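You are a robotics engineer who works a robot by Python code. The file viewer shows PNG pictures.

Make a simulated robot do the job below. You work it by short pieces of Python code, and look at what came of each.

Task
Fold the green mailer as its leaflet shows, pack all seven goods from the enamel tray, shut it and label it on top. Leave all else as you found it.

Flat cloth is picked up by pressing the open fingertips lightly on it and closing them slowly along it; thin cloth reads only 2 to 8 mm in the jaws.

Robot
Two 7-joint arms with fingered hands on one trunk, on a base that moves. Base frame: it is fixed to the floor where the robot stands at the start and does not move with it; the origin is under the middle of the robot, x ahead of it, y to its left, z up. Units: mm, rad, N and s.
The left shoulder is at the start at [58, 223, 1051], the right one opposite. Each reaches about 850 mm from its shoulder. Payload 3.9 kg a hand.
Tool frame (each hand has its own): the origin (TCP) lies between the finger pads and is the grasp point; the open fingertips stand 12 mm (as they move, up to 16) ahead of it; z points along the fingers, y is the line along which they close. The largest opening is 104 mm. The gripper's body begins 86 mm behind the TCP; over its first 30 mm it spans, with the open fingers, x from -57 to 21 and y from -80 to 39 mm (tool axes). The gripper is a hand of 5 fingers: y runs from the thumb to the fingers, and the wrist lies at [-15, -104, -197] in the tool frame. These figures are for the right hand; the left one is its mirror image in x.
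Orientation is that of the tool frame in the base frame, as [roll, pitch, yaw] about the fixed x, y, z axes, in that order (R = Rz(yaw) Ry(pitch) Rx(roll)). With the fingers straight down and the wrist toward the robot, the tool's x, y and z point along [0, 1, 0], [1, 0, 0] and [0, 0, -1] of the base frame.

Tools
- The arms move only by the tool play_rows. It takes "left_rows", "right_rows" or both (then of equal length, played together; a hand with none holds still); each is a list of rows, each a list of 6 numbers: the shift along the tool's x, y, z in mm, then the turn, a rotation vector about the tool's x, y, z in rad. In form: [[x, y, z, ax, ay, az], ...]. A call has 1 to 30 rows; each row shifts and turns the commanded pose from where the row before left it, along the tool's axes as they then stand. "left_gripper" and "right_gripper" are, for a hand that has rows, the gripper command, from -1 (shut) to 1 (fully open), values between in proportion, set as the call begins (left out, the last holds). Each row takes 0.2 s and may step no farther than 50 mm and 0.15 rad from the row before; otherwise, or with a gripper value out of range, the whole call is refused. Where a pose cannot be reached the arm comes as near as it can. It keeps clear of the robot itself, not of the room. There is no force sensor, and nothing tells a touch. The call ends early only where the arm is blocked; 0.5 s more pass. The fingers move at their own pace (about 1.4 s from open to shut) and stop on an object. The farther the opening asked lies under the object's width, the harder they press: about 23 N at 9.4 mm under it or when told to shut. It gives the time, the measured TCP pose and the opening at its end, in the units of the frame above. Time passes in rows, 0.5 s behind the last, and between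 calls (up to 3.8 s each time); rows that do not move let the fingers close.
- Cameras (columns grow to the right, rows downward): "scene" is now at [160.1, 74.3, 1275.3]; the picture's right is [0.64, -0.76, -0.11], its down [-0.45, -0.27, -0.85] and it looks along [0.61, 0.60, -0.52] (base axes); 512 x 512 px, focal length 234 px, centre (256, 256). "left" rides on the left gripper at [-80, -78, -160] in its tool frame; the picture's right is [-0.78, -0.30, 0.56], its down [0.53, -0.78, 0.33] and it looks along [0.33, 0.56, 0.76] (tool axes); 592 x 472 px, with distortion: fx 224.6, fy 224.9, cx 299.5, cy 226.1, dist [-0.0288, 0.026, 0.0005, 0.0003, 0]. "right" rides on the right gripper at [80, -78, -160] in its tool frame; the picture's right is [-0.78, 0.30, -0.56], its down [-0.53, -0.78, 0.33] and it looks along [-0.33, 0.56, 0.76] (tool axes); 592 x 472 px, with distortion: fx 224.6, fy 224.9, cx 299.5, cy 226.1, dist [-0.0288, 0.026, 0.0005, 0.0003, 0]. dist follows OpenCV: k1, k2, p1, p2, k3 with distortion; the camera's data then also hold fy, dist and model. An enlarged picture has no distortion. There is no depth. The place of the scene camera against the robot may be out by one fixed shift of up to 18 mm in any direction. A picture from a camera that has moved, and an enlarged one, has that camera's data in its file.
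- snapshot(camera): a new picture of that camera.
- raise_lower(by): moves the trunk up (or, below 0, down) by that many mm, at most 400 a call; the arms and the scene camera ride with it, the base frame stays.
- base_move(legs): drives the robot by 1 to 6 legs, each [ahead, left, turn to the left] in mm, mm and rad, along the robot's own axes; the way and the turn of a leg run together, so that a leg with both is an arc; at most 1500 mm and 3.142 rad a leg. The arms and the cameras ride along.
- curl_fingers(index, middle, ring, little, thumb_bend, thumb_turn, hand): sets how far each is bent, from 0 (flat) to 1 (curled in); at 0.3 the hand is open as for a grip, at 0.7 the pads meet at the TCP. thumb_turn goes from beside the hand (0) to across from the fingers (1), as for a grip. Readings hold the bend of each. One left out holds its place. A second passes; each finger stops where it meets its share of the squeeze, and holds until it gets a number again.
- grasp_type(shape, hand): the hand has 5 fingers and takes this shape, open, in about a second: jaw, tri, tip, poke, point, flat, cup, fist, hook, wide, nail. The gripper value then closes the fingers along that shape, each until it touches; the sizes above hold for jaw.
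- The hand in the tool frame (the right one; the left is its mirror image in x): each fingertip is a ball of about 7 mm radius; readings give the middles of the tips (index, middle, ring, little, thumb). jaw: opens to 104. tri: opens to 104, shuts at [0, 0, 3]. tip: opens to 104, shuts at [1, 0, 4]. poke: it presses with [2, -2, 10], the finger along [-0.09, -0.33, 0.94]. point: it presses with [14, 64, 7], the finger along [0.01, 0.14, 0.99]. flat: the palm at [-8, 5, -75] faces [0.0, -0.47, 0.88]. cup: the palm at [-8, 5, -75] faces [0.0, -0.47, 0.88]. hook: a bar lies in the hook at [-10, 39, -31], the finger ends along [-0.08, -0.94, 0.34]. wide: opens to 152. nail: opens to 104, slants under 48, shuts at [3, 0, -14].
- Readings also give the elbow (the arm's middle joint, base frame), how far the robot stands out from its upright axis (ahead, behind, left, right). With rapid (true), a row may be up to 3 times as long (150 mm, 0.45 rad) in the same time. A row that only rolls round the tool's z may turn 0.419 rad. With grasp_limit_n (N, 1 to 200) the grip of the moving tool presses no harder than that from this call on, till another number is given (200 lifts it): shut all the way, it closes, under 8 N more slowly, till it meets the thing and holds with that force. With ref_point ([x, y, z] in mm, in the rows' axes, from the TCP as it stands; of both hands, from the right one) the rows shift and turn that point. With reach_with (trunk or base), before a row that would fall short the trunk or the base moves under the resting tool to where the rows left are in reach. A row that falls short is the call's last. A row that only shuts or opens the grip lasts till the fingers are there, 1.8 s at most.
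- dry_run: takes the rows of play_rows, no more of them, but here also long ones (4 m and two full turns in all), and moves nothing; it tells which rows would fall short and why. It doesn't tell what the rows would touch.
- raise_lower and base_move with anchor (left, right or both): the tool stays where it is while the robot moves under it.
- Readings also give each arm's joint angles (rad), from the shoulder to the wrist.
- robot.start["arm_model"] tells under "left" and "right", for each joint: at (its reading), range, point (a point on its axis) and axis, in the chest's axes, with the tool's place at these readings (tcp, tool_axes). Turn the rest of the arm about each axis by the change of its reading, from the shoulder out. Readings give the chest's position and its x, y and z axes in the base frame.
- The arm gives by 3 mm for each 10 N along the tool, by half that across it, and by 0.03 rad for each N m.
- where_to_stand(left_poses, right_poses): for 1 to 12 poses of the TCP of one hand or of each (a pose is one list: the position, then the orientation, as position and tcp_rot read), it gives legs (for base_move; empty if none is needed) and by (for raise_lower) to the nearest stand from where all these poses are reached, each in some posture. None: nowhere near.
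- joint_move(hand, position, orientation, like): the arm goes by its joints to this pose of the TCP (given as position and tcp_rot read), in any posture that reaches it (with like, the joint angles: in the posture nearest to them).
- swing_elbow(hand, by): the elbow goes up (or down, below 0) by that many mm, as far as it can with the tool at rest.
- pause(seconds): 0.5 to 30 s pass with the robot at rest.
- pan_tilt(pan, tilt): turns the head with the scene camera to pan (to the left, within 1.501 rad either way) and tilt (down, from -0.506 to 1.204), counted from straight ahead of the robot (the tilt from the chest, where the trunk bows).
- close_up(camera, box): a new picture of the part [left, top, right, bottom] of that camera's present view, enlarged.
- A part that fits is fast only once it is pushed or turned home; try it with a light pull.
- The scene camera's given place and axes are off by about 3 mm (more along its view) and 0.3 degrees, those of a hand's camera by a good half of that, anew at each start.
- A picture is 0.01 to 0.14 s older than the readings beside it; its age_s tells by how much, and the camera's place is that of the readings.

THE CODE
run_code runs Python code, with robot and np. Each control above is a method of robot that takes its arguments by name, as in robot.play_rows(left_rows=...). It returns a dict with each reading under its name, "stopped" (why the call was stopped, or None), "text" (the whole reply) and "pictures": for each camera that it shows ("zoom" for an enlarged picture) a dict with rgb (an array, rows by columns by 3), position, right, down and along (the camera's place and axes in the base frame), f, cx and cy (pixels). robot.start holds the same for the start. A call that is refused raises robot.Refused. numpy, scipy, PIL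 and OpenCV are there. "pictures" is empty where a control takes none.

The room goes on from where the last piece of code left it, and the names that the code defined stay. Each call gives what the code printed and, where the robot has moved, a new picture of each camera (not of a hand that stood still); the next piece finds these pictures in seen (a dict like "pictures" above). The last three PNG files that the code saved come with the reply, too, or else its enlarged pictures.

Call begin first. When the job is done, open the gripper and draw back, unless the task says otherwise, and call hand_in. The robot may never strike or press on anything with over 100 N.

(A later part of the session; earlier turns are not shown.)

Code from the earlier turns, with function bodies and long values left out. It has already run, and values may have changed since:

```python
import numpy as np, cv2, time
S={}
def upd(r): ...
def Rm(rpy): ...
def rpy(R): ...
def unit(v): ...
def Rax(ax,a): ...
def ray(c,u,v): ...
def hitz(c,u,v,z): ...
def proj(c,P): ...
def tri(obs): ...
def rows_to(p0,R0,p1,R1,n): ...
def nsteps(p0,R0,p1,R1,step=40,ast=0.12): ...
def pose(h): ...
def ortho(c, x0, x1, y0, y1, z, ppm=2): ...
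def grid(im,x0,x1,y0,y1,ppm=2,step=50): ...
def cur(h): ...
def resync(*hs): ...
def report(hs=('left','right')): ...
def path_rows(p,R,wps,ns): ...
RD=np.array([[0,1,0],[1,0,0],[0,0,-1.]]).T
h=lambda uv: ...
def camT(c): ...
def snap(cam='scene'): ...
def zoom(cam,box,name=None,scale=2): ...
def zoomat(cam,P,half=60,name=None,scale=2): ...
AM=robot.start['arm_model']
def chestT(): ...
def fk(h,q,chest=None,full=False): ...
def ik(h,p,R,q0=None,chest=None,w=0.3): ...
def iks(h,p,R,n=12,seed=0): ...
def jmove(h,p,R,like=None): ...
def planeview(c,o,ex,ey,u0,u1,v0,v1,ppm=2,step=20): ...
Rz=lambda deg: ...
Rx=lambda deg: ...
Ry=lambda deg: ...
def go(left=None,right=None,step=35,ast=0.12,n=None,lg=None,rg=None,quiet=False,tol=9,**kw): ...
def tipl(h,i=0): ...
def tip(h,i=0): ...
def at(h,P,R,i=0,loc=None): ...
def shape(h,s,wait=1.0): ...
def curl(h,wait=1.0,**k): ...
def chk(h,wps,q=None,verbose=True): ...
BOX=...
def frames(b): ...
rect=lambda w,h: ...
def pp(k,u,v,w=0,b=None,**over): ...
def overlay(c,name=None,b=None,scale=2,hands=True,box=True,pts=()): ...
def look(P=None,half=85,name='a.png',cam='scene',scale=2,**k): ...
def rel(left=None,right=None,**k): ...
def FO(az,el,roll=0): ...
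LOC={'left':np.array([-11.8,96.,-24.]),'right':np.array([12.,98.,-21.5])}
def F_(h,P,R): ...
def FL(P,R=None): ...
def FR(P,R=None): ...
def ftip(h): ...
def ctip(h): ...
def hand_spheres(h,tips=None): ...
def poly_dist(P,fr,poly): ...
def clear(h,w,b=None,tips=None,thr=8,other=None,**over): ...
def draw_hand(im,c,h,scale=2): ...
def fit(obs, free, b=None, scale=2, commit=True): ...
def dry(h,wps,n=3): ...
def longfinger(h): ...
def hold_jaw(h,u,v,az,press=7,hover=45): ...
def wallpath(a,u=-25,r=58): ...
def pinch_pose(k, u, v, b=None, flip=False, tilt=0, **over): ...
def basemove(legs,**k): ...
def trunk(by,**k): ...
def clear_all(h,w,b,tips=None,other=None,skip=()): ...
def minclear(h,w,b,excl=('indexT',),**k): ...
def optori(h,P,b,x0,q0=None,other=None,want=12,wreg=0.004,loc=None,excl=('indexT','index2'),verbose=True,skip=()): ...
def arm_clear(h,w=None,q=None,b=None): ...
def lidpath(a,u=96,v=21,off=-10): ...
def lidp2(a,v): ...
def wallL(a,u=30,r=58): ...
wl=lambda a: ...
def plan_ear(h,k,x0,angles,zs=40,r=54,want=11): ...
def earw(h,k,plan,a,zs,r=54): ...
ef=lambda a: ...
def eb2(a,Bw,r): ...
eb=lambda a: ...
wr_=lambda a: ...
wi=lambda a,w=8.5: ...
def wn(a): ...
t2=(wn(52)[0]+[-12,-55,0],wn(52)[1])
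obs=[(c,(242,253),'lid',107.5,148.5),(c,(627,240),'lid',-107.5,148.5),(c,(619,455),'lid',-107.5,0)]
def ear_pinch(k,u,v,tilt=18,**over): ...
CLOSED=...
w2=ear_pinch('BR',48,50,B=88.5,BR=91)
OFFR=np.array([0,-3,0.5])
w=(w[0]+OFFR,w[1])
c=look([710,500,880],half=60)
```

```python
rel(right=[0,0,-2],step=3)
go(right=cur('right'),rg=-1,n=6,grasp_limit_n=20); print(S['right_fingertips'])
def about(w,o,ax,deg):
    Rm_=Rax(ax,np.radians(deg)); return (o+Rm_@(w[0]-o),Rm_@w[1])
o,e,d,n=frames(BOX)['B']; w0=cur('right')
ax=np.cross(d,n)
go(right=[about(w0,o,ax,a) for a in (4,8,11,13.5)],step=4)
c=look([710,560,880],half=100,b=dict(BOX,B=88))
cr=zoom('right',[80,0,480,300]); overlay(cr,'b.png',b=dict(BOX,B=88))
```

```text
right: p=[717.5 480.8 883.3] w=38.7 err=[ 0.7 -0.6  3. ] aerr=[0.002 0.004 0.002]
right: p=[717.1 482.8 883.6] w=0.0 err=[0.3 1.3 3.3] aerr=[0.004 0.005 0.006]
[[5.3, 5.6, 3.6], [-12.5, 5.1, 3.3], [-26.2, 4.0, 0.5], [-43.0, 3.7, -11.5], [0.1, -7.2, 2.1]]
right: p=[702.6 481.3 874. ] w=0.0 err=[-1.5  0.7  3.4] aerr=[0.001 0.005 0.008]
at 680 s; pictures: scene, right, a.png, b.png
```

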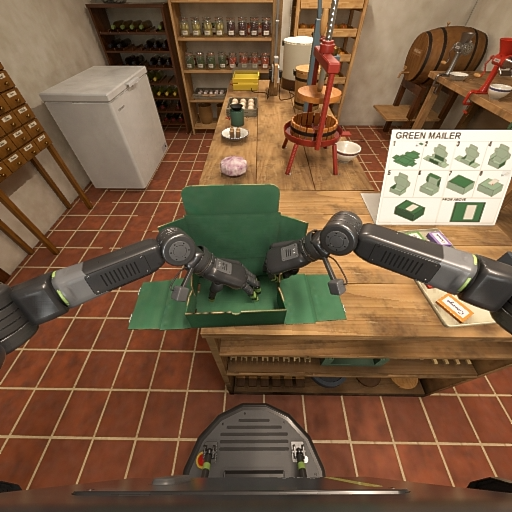

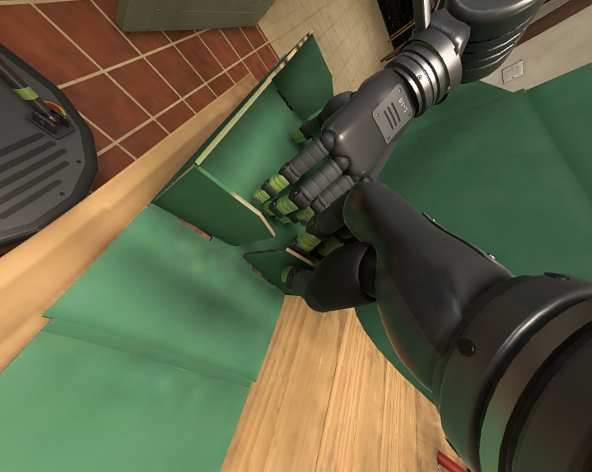

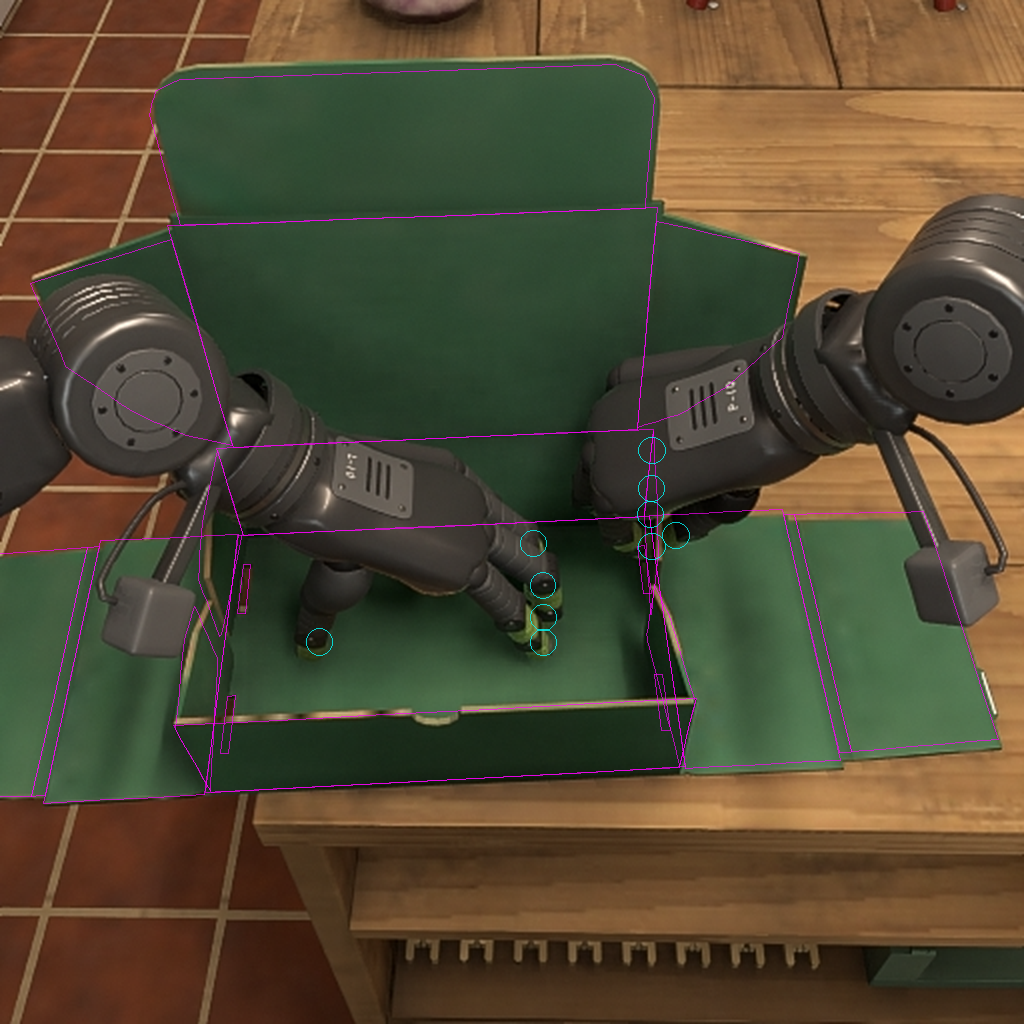

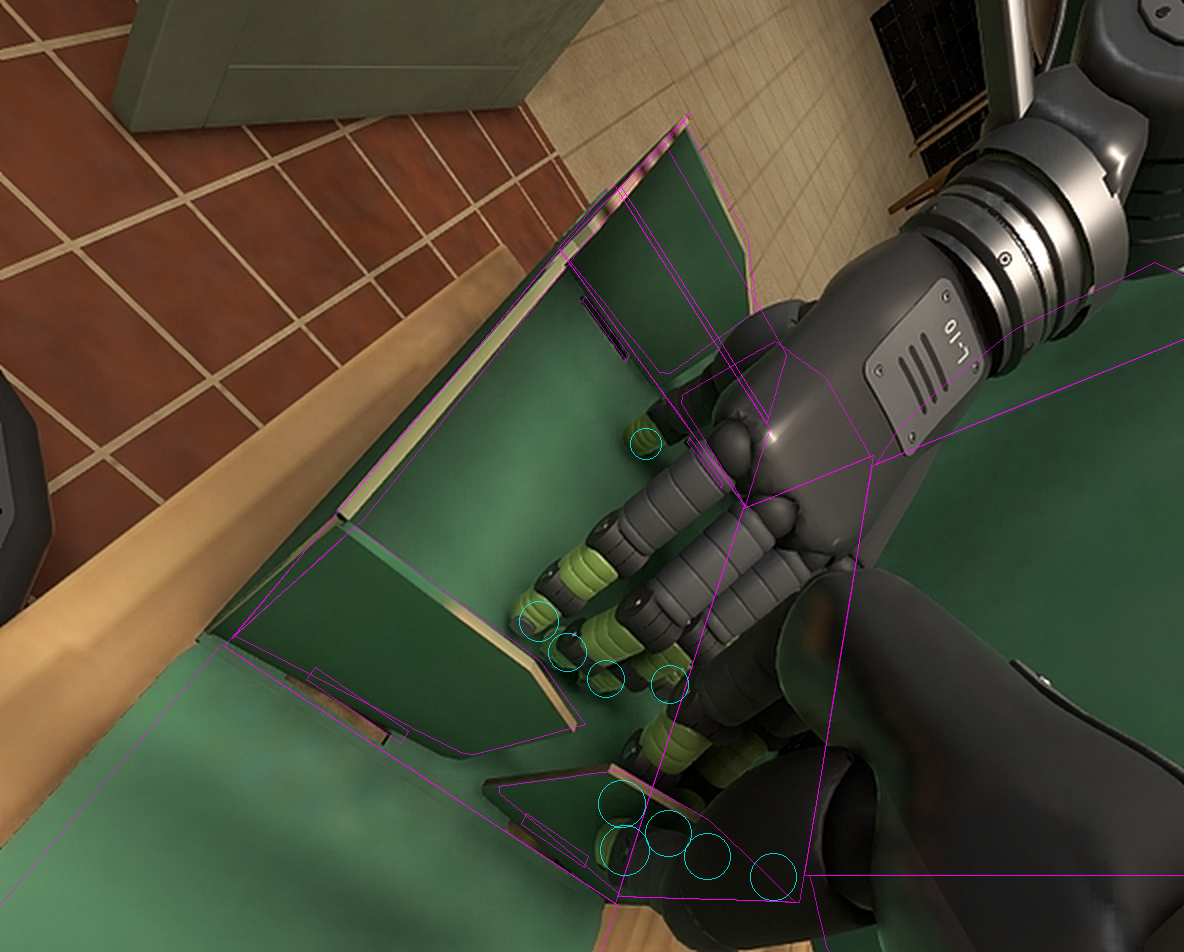

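```python
BOX['B']=87
rel(left=[0,0,15],step=5); rel(left=[-12,0,100],step=15)
go(left=(np.array([620,830,1000.]),Rz(-70)@RD))
longfinger('left')
c=look([680,620,880],half=110)
def sidept(k,u,r,a,off=-9.5):  # r measured from the base crease along the flat side
    return pp(k,u,r,off,**{k:a})
x=[-40,5,0]; q=None; PL=[]
for a in (-9,0,15,30,45,60,75,90):
    bb=dict(BOX,L=max(a-3,0)); P=sidept('L',np.interp(a,[0,45],[-52,-20]),140,a)
    x,w,q=optori('left',P,bb,x,q,other=cur('right'),want=10); PL.append((a,P,x,w))
```

```text
left: p=[663.6 604.1 843.5] w=95.0 err=[-1.2 -1.3  0.7] aerr=[ 0.001 -0.001 -0.003]
left: p=[651.  604.7 943.8] w=95.0 err=[-1.8 -0.7  1. ] aerr=[ 0.001 -0.003 -0.003]
left: p=[ 621.8  829.7 1000. ] w=95.0 err=[ 1.8 -0.3  0. ] aerr=[ 0.004  0.002 -0.006]
left [[-8.6, 62.0, 1.0], [9.7, -6.9, -57.7], [24.8, -10.0, -62.7], [37.0, -9.5, -66.8], [-18.1, 30.8, -27.5]]
[600. 849. 791.] [-40.   5.   0.] ik 0.0 [ 0.43  1.28 -1.62  1.49  0.87  0.83  0.1 ] [(42.2, 'L3:index1'), (93.0, 'L2:index1'), (98.3, 'L:index1')] (42.2, 'L3:index1')
[600. 852. 812.] [-40.   5.   0.] ik 0.0 [ 0.45  1.35 -1.61  1.56  0.87  0.81  0.1 ] [(25.5, 'L3:index1'), (87.6, 'L2:index1'), (93.5, 'L:index1')] (25.5, 'L3:index1')
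[611. 850. 849.] [-40.   5.   0.] ik 0.0 [ 0.49  1.43 -1.58  1.68  0.85  0.74  0.14] [(20.7, 'L3:index1'), (83.0, 'L2:index1'), (89.2, 'L:index1')] (20.7, 'L3:index1')
[622. 839. 884.] [-40.   5.   0.] ik 0.0 [ 0.54  1.5  -1.55  1.79  0.85  0.65  0.16] [(25.2, 'L3:index1'), (76.8, 'L2:thumbT'), (82.3, 'L:thumbT')] (25.2, 'L3:index1')
[634. 819. 914.] [-40.   5.   0.] ik 0.0 [ 0.58  1.54 -1.51  1.91  0.89  0.54  0.15] [(30.6, 'L3:index1'), (68.5, 'L2:thumbT'), (73.5, 'L:thumbT')] (30.6, 'L3:index1')
[636. 792. 938.] [-40.   5.   0.] ik 0.0 [ 0.6   1.57 -1.48  2.03  1.01  0.45  0.04] [(33.7, 'L3:index1'), (58.8, 'L2:thumbT'), (63.4, 'L:thumbT')] (28.1, 'L3:index2')
[638. 759. 955.] [-40.   5.   0.] ik 0.0 [ 0.62  1.55 -1.46  2.14  1.24  0.36 -0.2 ] [(33.8, 'L3:index1'), (48.1, 'L2:thumbT'), (52.2, 'L:thumbT')] (21.7, 'L3:index2')
[640. 723. 962.] [-40.   5.   0.] ik 0.0 [ 0.63  1.5  -1.45  2.21  1.62  0.32 -0.59] [(29.8, 'L3:thumbT'), (36.5, 'L2:thumbT'), (40.2, 'L:thumbT')] (13.4, 'L3:index2')
at 692 s; pictures: scene, left, a.png
```

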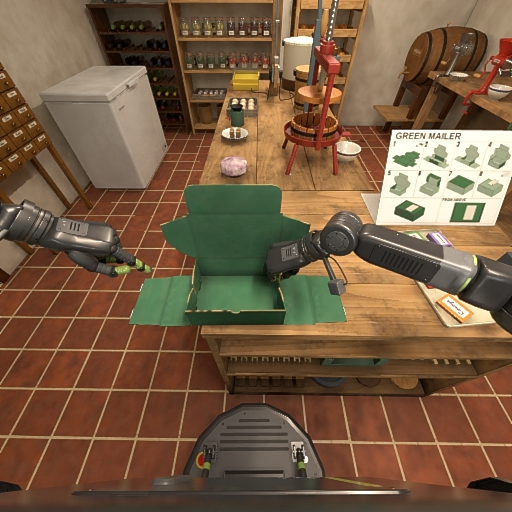

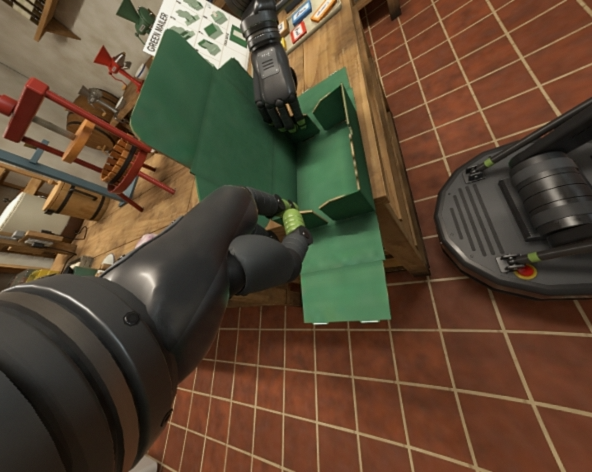

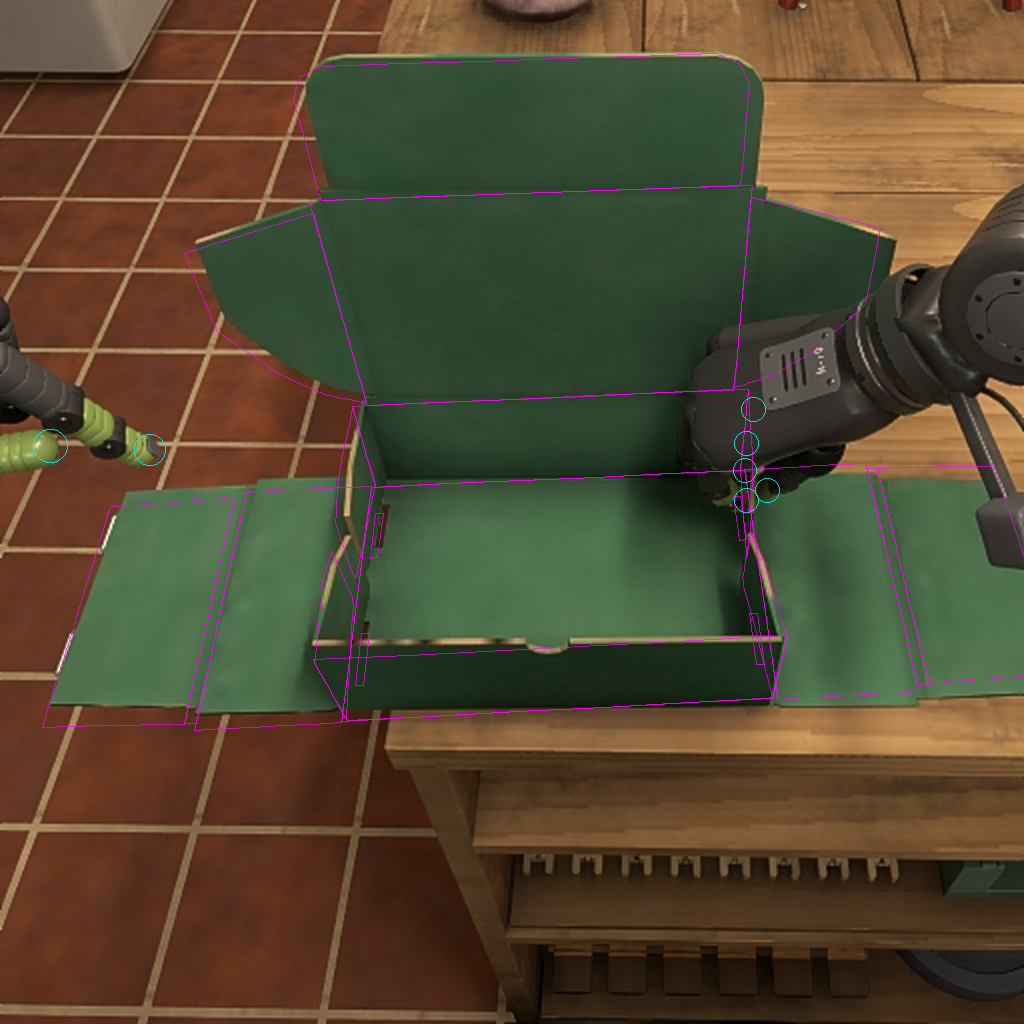

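```python
curl('left',wait=1.0,index=0); print(S['left_fingertips'],S['left_bend'])
c=look([680,620,880],half=110)
obs=[(c,(314,642),'F',116.2,78.5),(c,(781,639),'F',-116.2,78.5),(c,(51,704),'L3',-71.5,76),(c,(126,492),'L3',71.5,76),(c,(196,712),'L',-78,78.5),(c,(917,706),'R',-78,78.5),(c,(383,527),'base',112,41),(c,(321,187),'lid',107.5,148.5),(c,(767,186),'lid',-107.5,148.5)]
b=fit(obs,['x','y','yaw','F','B','L'])
overlay(c,'a.png')
```

```text
[[-9.4, 63.0, 1.2], [9.7, -6.9, -57.7], [24.8, -10.0, -62.7], [37.0, -9.5, -66.8], [-18.1, 30.8, -27.5]] [0.27, 1.0, 1.0, 1.0, 0.99, 0.87]
{'x': 668.81, 'y': 594.97, 'yaw': 0.68, 'F': 90.09, 'B': 86.21, 'L': -1.43} res mm [1.4 1.1 0.6 1.  0.7 0.3 0.6 1.7 1.8]
at 694 s; pictures: scene, a.png
```

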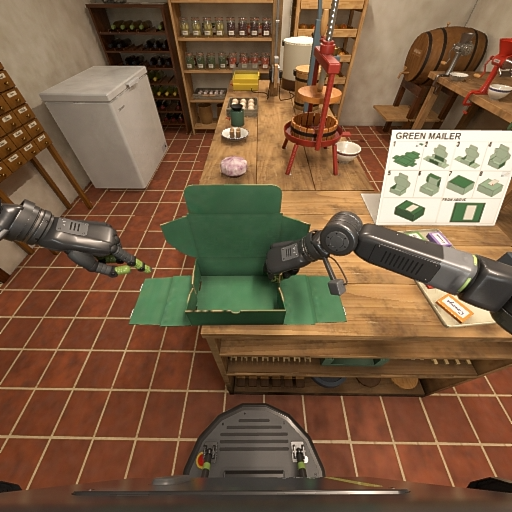

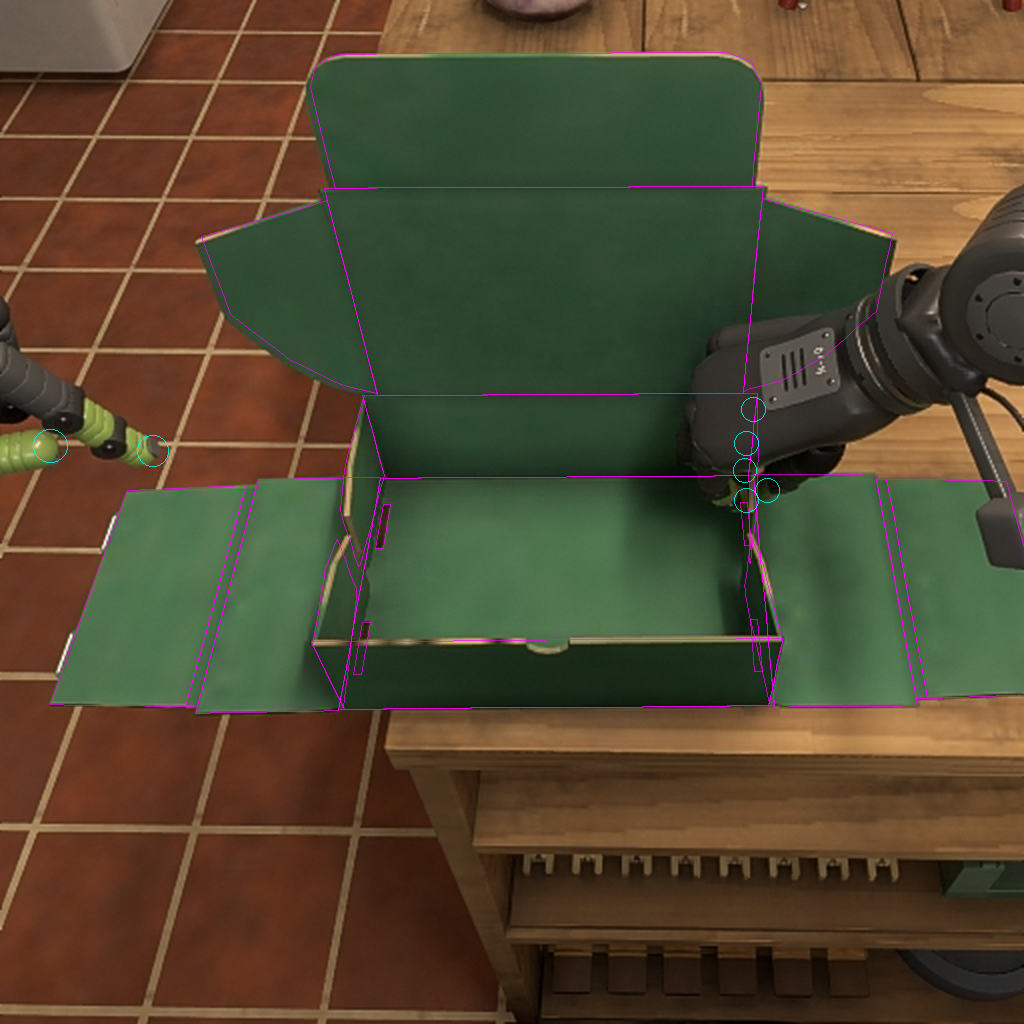

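```python
import inspect
report()
print(BOX)
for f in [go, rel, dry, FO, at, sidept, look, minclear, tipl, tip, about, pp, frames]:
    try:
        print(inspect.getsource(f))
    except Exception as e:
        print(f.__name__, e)
```

```text
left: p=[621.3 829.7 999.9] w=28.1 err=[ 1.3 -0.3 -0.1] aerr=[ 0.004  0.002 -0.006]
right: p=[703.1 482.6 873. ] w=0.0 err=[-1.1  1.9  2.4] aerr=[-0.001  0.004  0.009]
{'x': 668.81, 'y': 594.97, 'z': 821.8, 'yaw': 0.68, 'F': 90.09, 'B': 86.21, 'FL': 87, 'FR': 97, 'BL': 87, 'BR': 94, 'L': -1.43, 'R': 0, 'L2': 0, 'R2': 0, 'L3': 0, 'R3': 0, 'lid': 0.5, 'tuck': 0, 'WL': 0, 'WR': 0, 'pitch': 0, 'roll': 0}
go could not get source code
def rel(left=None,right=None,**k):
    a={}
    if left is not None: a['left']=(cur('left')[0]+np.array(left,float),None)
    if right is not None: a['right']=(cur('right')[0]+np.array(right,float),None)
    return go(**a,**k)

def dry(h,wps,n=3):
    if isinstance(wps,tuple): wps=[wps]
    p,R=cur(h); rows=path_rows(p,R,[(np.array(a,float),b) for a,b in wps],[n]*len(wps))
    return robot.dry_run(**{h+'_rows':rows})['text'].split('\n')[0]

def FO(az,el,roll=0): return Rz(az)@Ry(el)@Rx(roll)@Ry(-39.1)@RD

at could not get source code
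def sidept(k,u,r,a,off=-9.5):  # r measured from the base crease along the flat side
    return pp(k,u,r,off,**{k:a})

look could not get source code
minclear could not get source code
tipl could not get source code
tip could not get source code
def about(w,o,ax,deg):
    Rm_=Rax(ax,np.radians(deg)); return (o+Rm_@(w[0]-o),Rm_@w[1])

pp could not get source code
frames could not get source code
at 694 s; pictures: none, as the robot has not moved
```

```python
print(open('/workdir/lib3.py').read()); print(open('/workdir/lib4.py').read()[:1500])
c=look(None,120,'a.png')
c=snap('left'); overlay(c,'b.png')
c=snap('right'); overlay(c,'c.png')
```

```text
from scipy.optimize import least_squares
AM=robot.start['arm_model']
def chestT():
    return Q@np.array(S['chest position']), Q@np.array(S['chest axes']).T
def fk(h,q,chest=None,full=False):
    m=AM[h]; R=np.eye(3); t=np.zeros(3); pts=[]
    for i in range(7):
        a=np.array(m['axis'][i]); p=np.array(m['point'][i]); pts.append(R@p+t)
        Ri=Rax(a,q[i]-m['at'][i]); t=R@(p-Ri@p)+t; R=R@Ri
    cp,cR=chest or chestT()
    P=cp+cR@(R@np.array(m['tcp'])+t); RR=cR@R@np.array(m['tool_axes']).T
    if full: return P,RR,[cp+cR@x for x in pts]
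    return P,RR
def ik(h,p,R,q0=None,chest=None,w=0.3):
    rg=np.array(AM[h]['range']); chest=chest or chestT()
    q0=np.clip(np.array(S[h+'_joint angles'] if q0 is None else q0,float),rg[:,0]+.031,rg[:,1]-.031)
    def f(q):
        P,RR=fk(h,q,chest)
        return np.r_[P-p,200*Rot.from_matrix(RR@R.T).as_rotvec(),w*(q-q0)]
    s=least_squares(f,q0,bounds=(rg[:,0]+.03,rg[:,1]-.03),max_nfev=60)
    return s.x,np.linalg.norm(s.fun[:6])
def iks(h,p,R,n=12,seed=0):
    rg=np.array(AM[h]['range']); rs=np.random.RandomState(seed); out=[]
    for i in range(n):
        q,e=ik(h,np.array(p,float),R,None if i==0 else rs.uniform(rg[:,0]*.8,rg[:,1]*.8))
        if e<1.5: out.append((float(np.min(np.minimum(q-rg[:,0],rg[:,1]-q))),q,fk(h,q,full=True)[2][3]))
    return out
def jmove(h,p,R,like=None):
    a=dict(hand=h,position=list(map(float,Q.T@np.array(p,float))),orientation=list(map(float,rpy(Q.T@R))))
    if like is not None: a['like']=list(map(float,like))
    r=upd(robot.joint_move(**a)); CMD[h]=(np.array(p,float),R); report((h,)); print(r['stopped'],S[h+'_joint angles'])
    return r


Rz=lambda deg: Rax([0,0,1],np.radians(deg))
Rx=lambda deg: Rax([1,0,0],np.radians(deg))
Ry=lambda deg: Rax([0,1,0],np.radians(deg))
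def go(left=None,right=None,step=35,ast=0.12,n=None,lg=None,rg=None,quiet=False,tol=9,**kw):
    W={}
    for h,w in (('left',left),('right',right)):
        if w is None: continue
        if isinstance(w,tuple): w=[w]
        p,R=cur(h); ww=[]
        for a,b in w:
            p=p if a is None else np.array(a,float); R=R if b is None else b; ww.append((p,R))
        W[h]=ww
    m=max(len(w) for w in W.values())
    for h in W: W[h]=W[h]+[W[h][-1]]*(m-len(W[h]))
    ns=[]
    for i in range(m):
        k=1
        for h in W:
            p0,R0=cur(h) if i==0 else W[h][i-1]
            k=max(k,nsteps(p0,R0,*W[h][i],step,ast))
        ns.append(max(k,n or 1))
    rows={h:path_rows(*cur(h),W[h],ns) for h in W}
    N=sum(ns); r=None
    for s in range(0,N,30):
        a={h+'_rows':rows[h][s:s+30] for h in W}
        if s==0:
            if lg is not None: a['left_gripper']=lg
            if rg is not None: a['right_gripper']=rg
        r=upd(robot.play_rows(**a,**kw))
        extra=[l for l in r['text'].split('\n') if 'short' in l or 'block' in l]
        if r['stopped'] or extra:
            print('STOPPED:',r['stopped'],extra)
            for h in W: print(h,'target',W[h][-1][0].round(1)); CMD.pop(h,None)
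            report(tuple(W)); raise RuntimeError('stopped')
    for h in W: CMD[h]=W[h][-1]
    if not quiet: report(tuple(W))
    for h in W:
at 694 s; pictures: a.png, b.png, c.png
```

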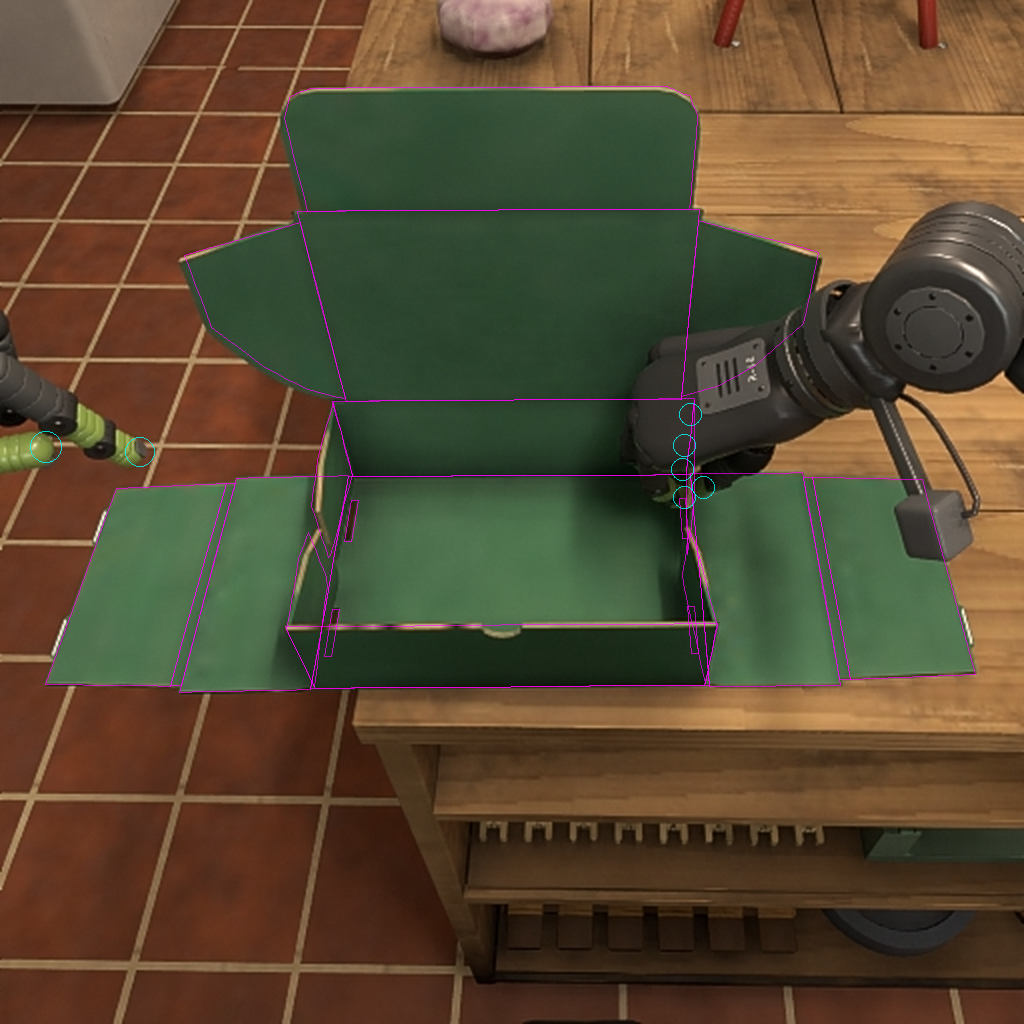

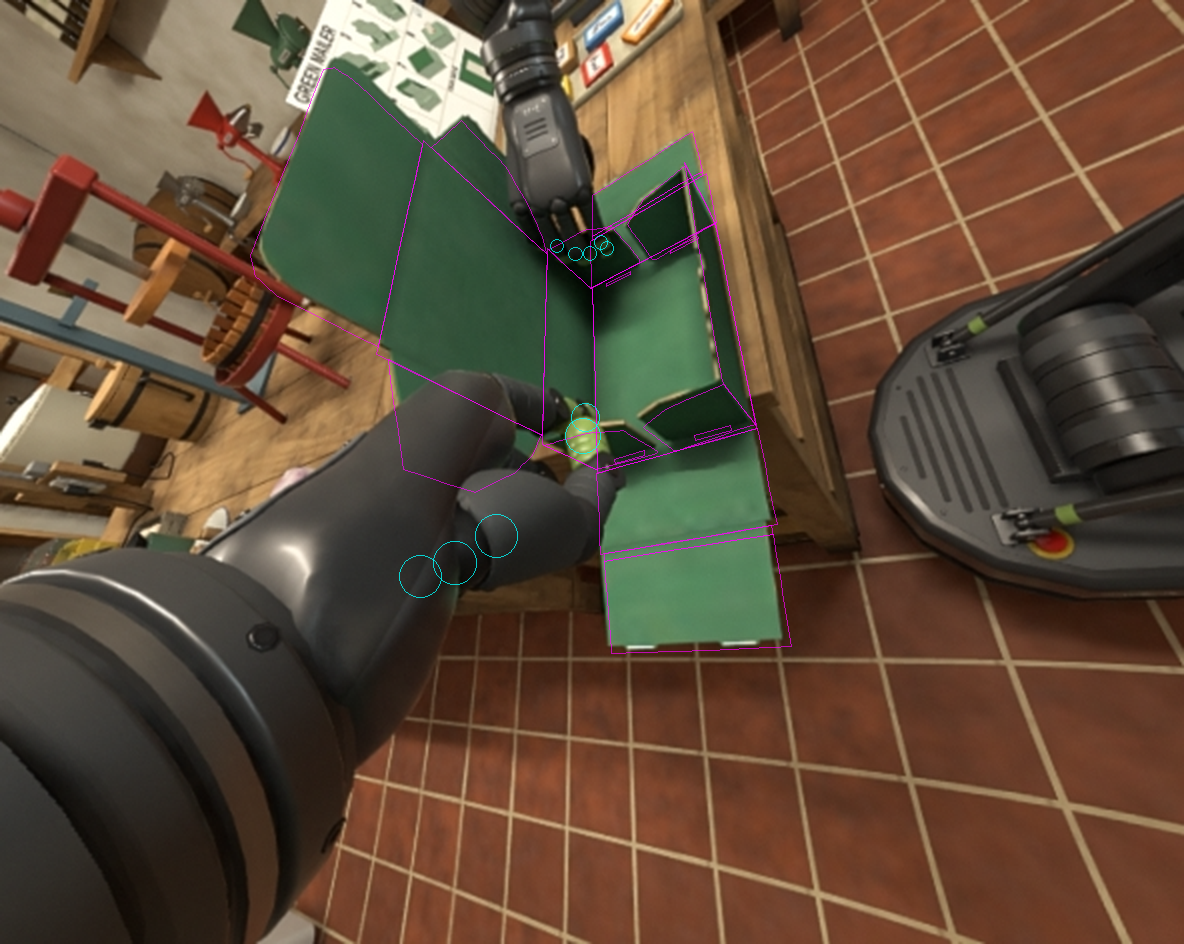

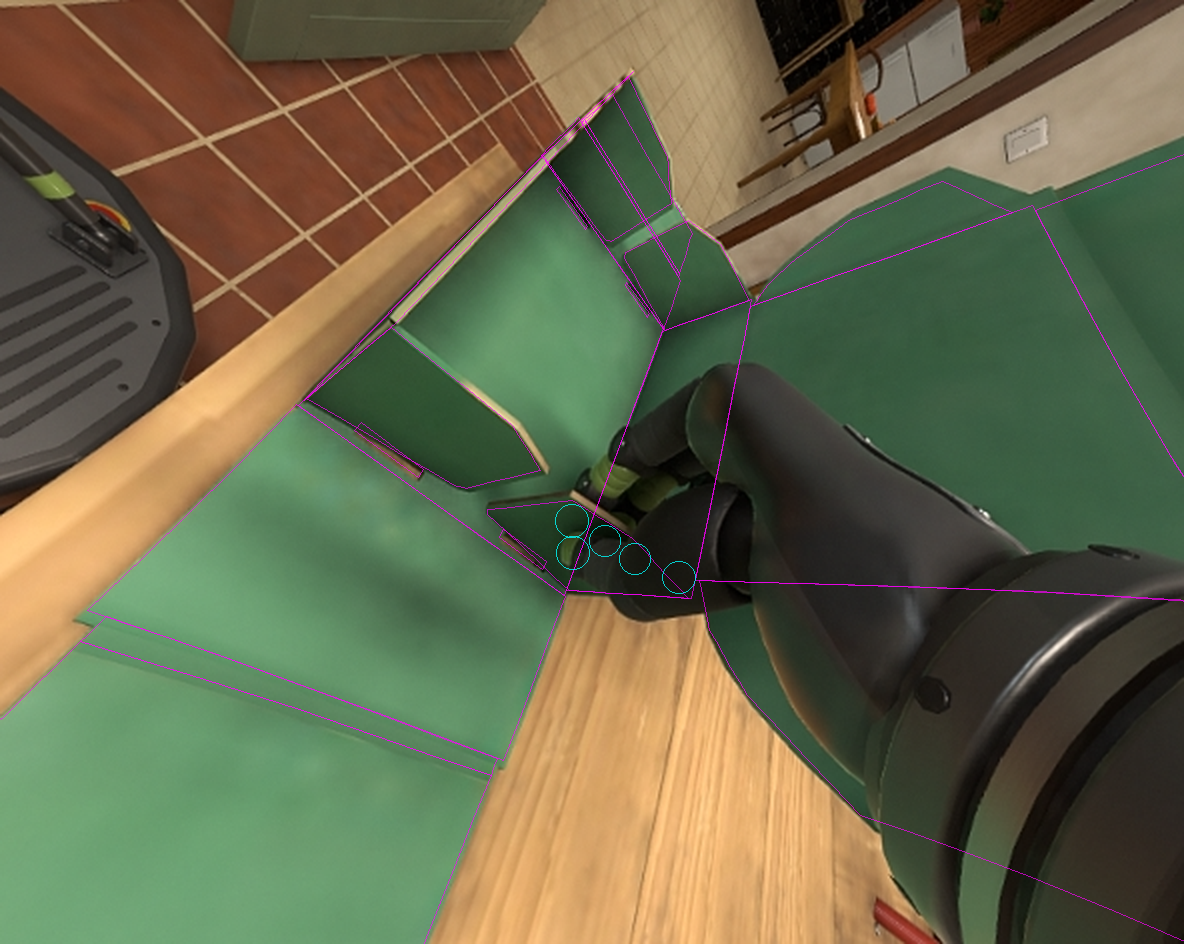

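```python
shape('left','jaw',1.0)
go(left=cur('left'),lg=1,n=5,grasp_limit_n=20)
print(S['left_fingertips'],S['left_bend'])
longfinger('left'); print(S['left_bend'])
report()
```

```text
left: p=[ 621.   828.5 1000.8] w=98.5 err=[ 1.  -1.5  0.8] aerr=[ 0.004  0.002 -0.006]
[[-5.5, 58.5, 2.3], [11.3, 59.1, 4.1], [27.1, 59.6, -0.4], [42.5, 56.9, -19.4], [0.0, -59.9, 1.2]] [0.3, 0.3, 0.3, 0.31, 0.34, 0.97]
left [[-10.7, 92.4, -20.6], [9.5, -8.4, -57.6], [24.8, -8.7, -63.2], [37.7, -9.1, -67.1], [-18.4, 30.2, -27.0]]
[0.02, 1.0, 1.0, 1.0, 0.98, 0.87]
left: p=[ 621.3  828.5 1000.8] w=48.1 err=[ 1.3 -1.5  0.8] aerr=[ 0.004  0.002 -0.006]
right: p=[703.2 482.4 874.3] w=0.0 err=[-0.9  1.7  3.7] aerr=[-0.001  0.004  0.009]
at 702 s; pictures: scene, left
```

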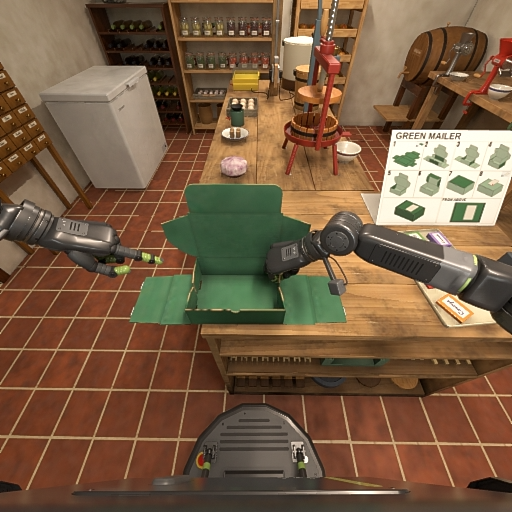

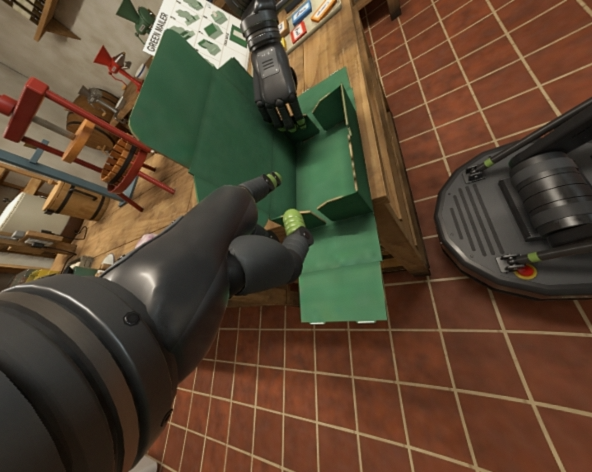

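```python
LOC['left']=np.array([-11.3,94.5,-22.5])
def sp(u,r,a,off=-9.5): return pp('L',u,r,off,L=a)
for att in [(-40,5,0),(-50,10,0),(-30,15,0)]:
    print(att); q=None
    R=FO(*att)
    for P in [[560,880,900],[560,880,800]]:
        q=chk('left',at('left',P,R,loc=LOC['left']),q)
    for a,u in [(-9,-45),(10,-45),(30,-35),(50,-25),(70,-20),(88,-20)]:
        w=at('left',sp(u,135,a),R,loc=LOC['left']); q=chk('left',w,q)
        print('    ',a,minclear('left',w,dict(BOX,L=max(a,-1.4)),other=pose('right')))
```

```text
(-40, 5, 0)
left [517. 931. 828.] err 29.5 [ 1.88  2.07 -2.54  1.93  2.83 -0.57 -2.02] margin 0.03 elbow [ 129. 1064. 1148.]
left [517. 931. 728.] err 100.2 [ 1.7   1.82 -2.54  1.92  2.83 -0.35 -1.98] margin 0.03 elbow [ 197. 1091. 1181.]
left [578. 896. 720.] err 0.0 [-0.4   0.94 -0.22  1.48  2.83 -0.64 -2.23] margin 0.03 elbow [ 202. 1033. 1017.]
     -9 [(15.3, 'L3:index1'), (53.7, 'L2:index2'), (59.6, 'L:index2')]
left [578. 899. 764.] err 0.0 [-0.53  1.02 -0.09  1.63  2.83 -0.58 -2.15] margin 0.03 elbow [ 191. 1048. 1046.]
     10 [(3.3, 'L3:index2'), (50.0, 'L2:index2'), (56.3, 'L:index2')]
left [588. 886. 809.] err 0.0 [-0.62  1.09  0.02  1.79  2.83 -0.48 -2.06] margin 0.03 elbow [ 191. 1062. 1073.]
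     30 [(6.6, 'L3:index2'), (49.2, 'L2:index2'), (55.5, 'L:index2')]
left [598. 859. 847.] err 0.0 [-0.66  1.16  0.06  1.94  2.83 -0.35 -1.98] margin 0.03 elbow [ 199. 1072. 1093.]
     50 [(8.0, 'L3:index2'), (47.7, 'L2:index2'), (54.0, 'L:index2')]
left [604. 820. 874.] err 0.0 [-0.62  1.22  0.01  2.08  2.83 -0.18 -1.93] margin 0.03 elbow [ 214. 1079. 1104.]
     70 [(8.7, 'L3:index2'), (45.8, 'L2:index2'), (52.0, 'L:index2')]
left [604. 779. 885.] err 0.0 [-0.45  1.25 -0.18  2.18  2.83 -0.02 -1.92] margin 0.03 elbow [ 233. 1081. 1101.]
     88 [(8.6, 'L3:index2'), (37.6, 'L2:thumbT'), (40.7, 'L:thumbT')]
(-50, 10, 0)
left [523. 942. 834.] err 15.2 [ 1.87  1.92 -2.54  1.82  2.83 -0.7  -2.03] margin 0.03 elbow [ 173. 1083. 1161.]
left [523. 942. 734.] err 81.5 [ 1.69  1.71 -2.54  1.83  2.83 -0.46 -2.03] margin 0.03 elbow [ 232. 1097. 1186.]
left [583. 908. 726.] err 0.0 [-0.2   1.1  -0.46  1.41  2.83 -0.72 -2.17] margin 0.03 elbow [ 249. 1059. 1049.]
     -9 [(11.7, 'L3:index1'), (54.3, 'L2:index2'), (60.2, 'L:index2')]
left [583. 910. 770.] err 0.0 [-0.34  1.19 -0.3   1.56  2.83 -0.68 -2.09] margin 0.03 elbow [ 238. 1073. 1081.]
     10 [(1.2, 'L3:index2'), (51.0, 'L2:index2'), (57.4, 'L:index2')]
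left [594. 898. 815.] err 0.0 [-0.46  1.28 -0.16  1.71  2.83 -0.6  -2.  ] margin 0.03 elbow [ 238. 1084. 1110.]
     30 [(6.5, 'L3:index2'), (50.4, 'L2:index2'), (56.7, 'L:index2')]
left [604. 870. 853.] err 0.0 [-0.51  1.35 -0.08  1.85  2.83 -0.49 -1.91] margin 0.03 elbow [ 245. 1091. 1133.]
     50 [(8.3, 'L3:index2'), (49.0, 'L2:index2'), (55.3, 'L:index2')]
left [609. 831. 880.] err 0.0 [-0.43  1.41 -0.15  1.99  2.81 -0.34 -1.83] margin 0.05 elbow [ 259. 1094. 1147.]
     70 [(9.4, 'L3:index2'), (47.1, 'L2:index2'), (53.3, 'L:index2')]
left [610. 790. 891.] err 0.0 [-0.15  1.41 -0.43  2.1   2.64 -0.21 -1.63] margin 0.22 elbow [ 273. 1093. 1144.]
     88 [(9.6, 'L3:index2'), (44.9, 'L2:index2'), (51.1, 'L:index2')]
(-30, 15, 0)
left [499. 928. 841.] err 0.0 [ 0.52  1.79 -1.67  2.08  1.15  0.58 -0.1 ] margin 0.44 elbow [ 238. 1095. 1250.]
left [499. 928. 741.] err 0.0 [ 0.44  1.5  -1.73  1.79  1.22  0.71 -0.19] margin 0.72 elbow [ 279. 1096. 1164.]
left [560. 894. 732.] err 0.0 [ 0.51  1.39 -1.66  1.77  1.34  0.55 -0.27] margin 0.74 elbow [ 301. 1089. 1134.]
     -9 [(9.4, 'L3:index1'), (52.0, 'L2:index2'), (57.8, 'L:index2')]
left [560. 897. 777.] err 0.0 [ 0.55  1.51 -1.63  1.91  1.35  0.49 -0.28] margin 0.61 elbow [ 285. 1097. 1169.]
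     10 [(-3.3, 'L3:index2'), (48.8, 'L2:index2'), (55.2, 'L:index2')]
left [570. 884. 822.] err 0.0 [ 0.6   1.59 -1.57  2.05  1.47  0.38 -0.37] margin 0.47 elbow [ 272. 1099. 1194.]
     30 [(3.2, 'L3:index1'), (48.5, 'L2:index2'), (54.9, 'L:index2')]
left [580. 856. 860.] err 0.0 [ 0.64  1.63 -1.5   2.18  1.84  0.3  -0.69] margin 0.33 elbow [ 266. 1099. 1205.]
     50 [(6.1, 'L3:index2'), (47.7, 'L2:index2'), (54.0, 'L:index2')]
left [586. 817. 886.] err 0.0 [ 0.64  1.6  -1.42  2.31  2.4   0.32 -1.23] margin 0.20 elbow [ 273. 1099. 1199.]
     70 [(7.1, 'L3:index2'), (46.4, 'L2:index2'), (51.8, 'L:thumbT')]
left [586. 776. 897.] err 0.0 [ 0.69  1.52 -1.44  2.4   2.73  0.45 -1.56] margin 0.11 elbow [ 290. 1097. 1178.]
     88 [(7.4, 'L3:index2'), (37.3, 'L2:thumbT'), (41.7, 'L:thumbT')]
at 702 s; pictures: none, as the robot has not moved
```

```python
rg=np.array(AM['left']['range']); print(rg)
res=[]
for az in (-60,-80,-100):
  for el in (0,12):
    for roll in (-60,-30,0,30):
        R=FO(az,el,roll); q=np.array(S['left_joint angles']); ok=True; info=[]
        for a,u in [(88,-20),(50,-20),(10,-20),(-9,-20)]:
            w=at('left',sp(u,142,a),R,loc=LOC['left']); q,e=ik('left',w[0],w[1],q)
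            info.append((round(e),round(q[5],2),round(float(np.min(np.minimum(q-rg[:,0],rg[:,1]-q))),2),minclear('left',w,dict(BOX,L=max(a,-1.4)))[0][0]))
        print(az,el,roll,[tuple(map(float,i)) for i in info])
```

```text
[[-1.152  2.967]
 [-0.401  2.566]
 [-2.566  2.566]
 [ 0.035  2.513]
 [-2.862  2.862]
 [-2.007  2.007]
 [-3.002  3.002]]
-60 0 -60 [(0.0, -0.83, 0.04, 9.0), (0.0, -1.13, 0.03, 8.5), (0.0, -1.41, 0.15, 5.1), (0.0, -1.52, 0.21, 21.6)]
-60 0 -30 [(0.0, -0.78, 0.34, 9.6), (0.0, -1.06, 0.27, 9.3), (0.0, -1.33, 0.35, 5.7), (0.0, -1.42, 0.41, 21.6)]
-60 0 0 [(0.0, -0.69, 0.48, 10.2), (0.0, -0.97, 0.39, 9.7), (0.0, -1.22, 0.44, 5.7), (0.0, -1.3, 0.48, 21.1)]
-60 0 30 [(0.0, -0.67, 0.6, 10.7), (0.0, -0.95, 0.57, 9.6), (0.0, -1.17, 0.58, 5.1), (0.0, -1.24, 0.51, 20.2)]
-60 12 -60 [(0.0, -0.67, 0.03, 9.1), (0.0, -0.96, 0.03, 7.5), (0.0, -1.17, 0.13, 2.4), (0.0, -1.23, 0.19, 15.3)]
-60 12 -30 [(0.0, -0.57, 0.15, 9.8), (0.0, -0.83, 0.03, 8.3), (0.0, -1.03, 0.08, 2.7), (0.0, -1.08, 0.12, 15.2)]
-60 12 0 [(0.0, -0.45, 0.3, 10.4), (0.0, -0.7, 0.03, 8.7), (0.0, -0.89, 0.08, 2.4), (0.0, -0.94, 0.12, 14.6)]
-60 12 30 [(0.0, -0.39, 0.48, 10.8), (0.0, -0.63, 0.26, 8.5), (0.0, -0.85, 0.35, 1.8), (0.0, -0.9, 0.39, 13.8)]
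-80 0 -60 [(0.0, -1.29, 0.17, 10.5), (0.0, -1.58, 0.17, 9.7), (0.0, -1.98, 0.03, 5.4), (19.0, -1.94, 0.06, 21.7)]
-80 0 -30 [(0.0, -1.22, 0.31, 10.7), (0.0, -1.49, 0.3, 10.2), (0.0, -1.82, 0.18, 5.9), (15.0, -1.84, 0.09, 21.7)]
-80 0 0 [(0.0, -1.12, 0.4, 10.9), (0.0, -1.39, 0.37, 10.3), (0.0, -1.67, 0.34, 5.8), (8.0, -1.77, 0.09, 21.3)]
-80 0 30 [(0.0, -1.05, 0.49, 11.1), (0.0, -1.31, 0.44, 9.9), (0.0, -1.57, 0.44, 5.1), (0.0, -1.71, 0.22, 20.4)]
-80 12 -60 [(0.0, -1.19, 0.27, 10.7), (0.0, -1.43, 0.24, 8.7), (0.0, -1.65, 0.32, 3.0), (0.0, -1.74, 0.26, 16.4)]
-80 12 -30 [(0.0, -1.12, 0.41, 11.0), (0.0, -1.35, 0.36, 9.2), (0.0, -1.54, 0.42, 3.3), (0.0, -1.61, 0.4, 16.4)]
-80 12 0 [(0.0, -1.02, 0.49, 11.2), (0.0, -1.23, 0.41, 9.3), (0.0, -1.41, 0.46, 3.0), (0.0, -1.46, 0.49, 15.9)]
-80 12 30 [(0.0, -0.91, 0.53, 11.2), (0.0, -1.13, 0.42, 8.8), (0.0, -1.31, 0.46, 2.2), (0.0, -1.35, 0.43, 15.0)]
-100 0 -60 [(0.0, -1.78, 0.23, 11.0), (3.0, -1.98, 0.03, 10.1), (41.0, -1.98, 0.03, 5.4), (57.0, -1.98, 0.03, 21.7)]
-100 0 -30 [(0.0, -1.69, 0.32, 10.8), (0.0, -1.97, 0.04, 10.3), (33.0, -1.98, 0.03, 5.9), (51.0, -1.89, 0.03, 21.7)]
-100 0 0 [(0.0, -1.58, 0.42, 10.6), (0.0, -1.85, 0.16, 10.0), (26.0, -1.94, 0.07, 5.8), (43.0, -1.84, 0.09, 21.2)]
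-100 0 30 [(0.0, -1.49, 0.51, 10.4), (0.0, -1.75, 0.25, 9.4), (18.0, -1.92, 0.08, 5.0), (35.0, -1.83, 0.09, 20.3)]
-100 12 -60 [(0.0, -1.67, 0.33, 11.2), (0.0, -1.91, 0.1, 9.1), (16.0, -1.98, 0.03, 3.0), (31.0, -1.94, 0.03, 16.4)]
-100 12 -30 [(0.0, -1.6, 0.41, 11.1), (0.0, -1.81, 0.2, 9.3), (10.0, -1.97, 0.04, 3.3), (26.0, -1.86, 0.09, 16.4)]
-100 12 0 [(0.0, -1.49, 0.51, 10.8), (0.0, -1.69, 0.31, 9.0), (4.0, -1.9, 0.09, 2.9), (19.0, -1.8, 0.09, 15.7)]
-100 12 30 [(0.0, -1.4, 0.61, 10.5), (0.0, -1.6, 0.41, 8.3), (0.0, -1.79, 0.22, 2.1), (10.0, -1.78, 0.09, 14.7)]
at 702 s; pictures: none, as the robot has not moved
```

```python
R=FO(-72,6,0); LL=LOC['left']
wps=[at('left',[670,900,960],R,loc=LL),at('left',[675,905,790],R,loc=LL),at('left',sp(10,142,-7),R,loc=LL)]
print(dry('left',wps))
go(left=wps,step=40)
print(S['left_joint angles'],tip('left'))
go(left=[at('left',sp(10,142,a),R,loc=LL) for a in (0,8,16,24,32)],step=12)
c=look([690,680,860],120,'a.png',b=dict(BOX,L=30))
c=snap('left'); overlay(c,'b.png',b=dict(BOX,L=30))
```

```text
left hand would fall short: row 6 (row 6: the arm is stretched; short by 19.0 mm and 0.0 rad; another posture of the arm reaches the last pose; with reach_with the robot looks for a place from which the rows are in reach)
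STOPPED: None ['left hand out of reach, approached as far as the arm can: row 10 (row 10: the arm is stretched; short by 20.0 mm and 0.0 rad)']
left target [665.8 921.2 724.6]
left: p=[664.9 970.2 741.2] w=51.2
Traceback (most recent call last):
  File "code103", line 4, in <module>
    go(left=wps,step=40)
    ~~^^^^^^^^^^^^^^^^^^
RuntimeError: stopped
at 706 s; pictures: scene, left
```

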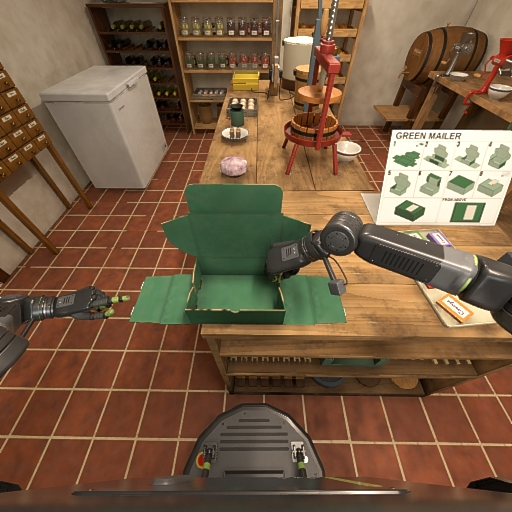

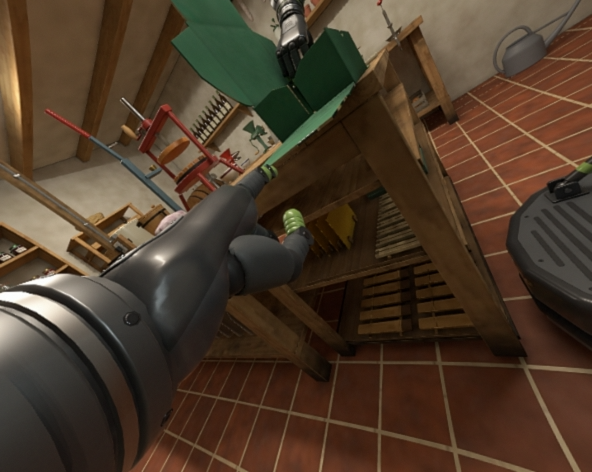

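```python
def okdry(h,wps,n=3):
    t=dry(h,wps,n)
    if 'short' in t: print(t); raise RuntimeError('dry')
print(tip('left'),S['left_joint angles'])
R=FO(-65,8,0)
wps=[at('left',[645,900,795],R,loc=LL),at('left',sp(-25,142,-6),R,loc=LL)]+[at('left',sp(u,142,a),R,loc=LL) for a,u in ((0,-25),(8,-22),(16,-18),(24,-12),(32,-6))]
okdry('left',wps)
go(left=wps[:2],step=25)
print(S['left_joint angles'],tip('left'))
go(left=wps[2:],step=12)
print(S['left_joint angles'],tip('left'))
c=look([690,680,860],120,'a.png',b=dict(BOX,L=30))
c=snap('left'); overlay(c,'b.png',b=dict(BOX,L=30))
```

```text
[674.07  903.042 814.531] [0.77, 0.684, -0.791, 0.086, 2.349, -1.737, -2.285]
left: p=[620.5 921.  730.9] w=51.2 err=[-1.2 -0.6  1.5] aerr=[ 0.     0.002 -0.003]
[0.148, 0.962, -0.51, 1.066, 2.489, -1.166, -2.03] [638.761 853.174 801.783]
left: p=[640.5 904.7 819.4] w=51.3 err=[-0.4 -2.4 -1.5] aerr=[ 0.     0.002 -0.003]
[0.086, 1.103, -0.386, 1.368, 2.466, -1.065, -1.792] [659.709 835.52  889.238]
at 711 s; pictures: scene, left, a.png, b.png
```

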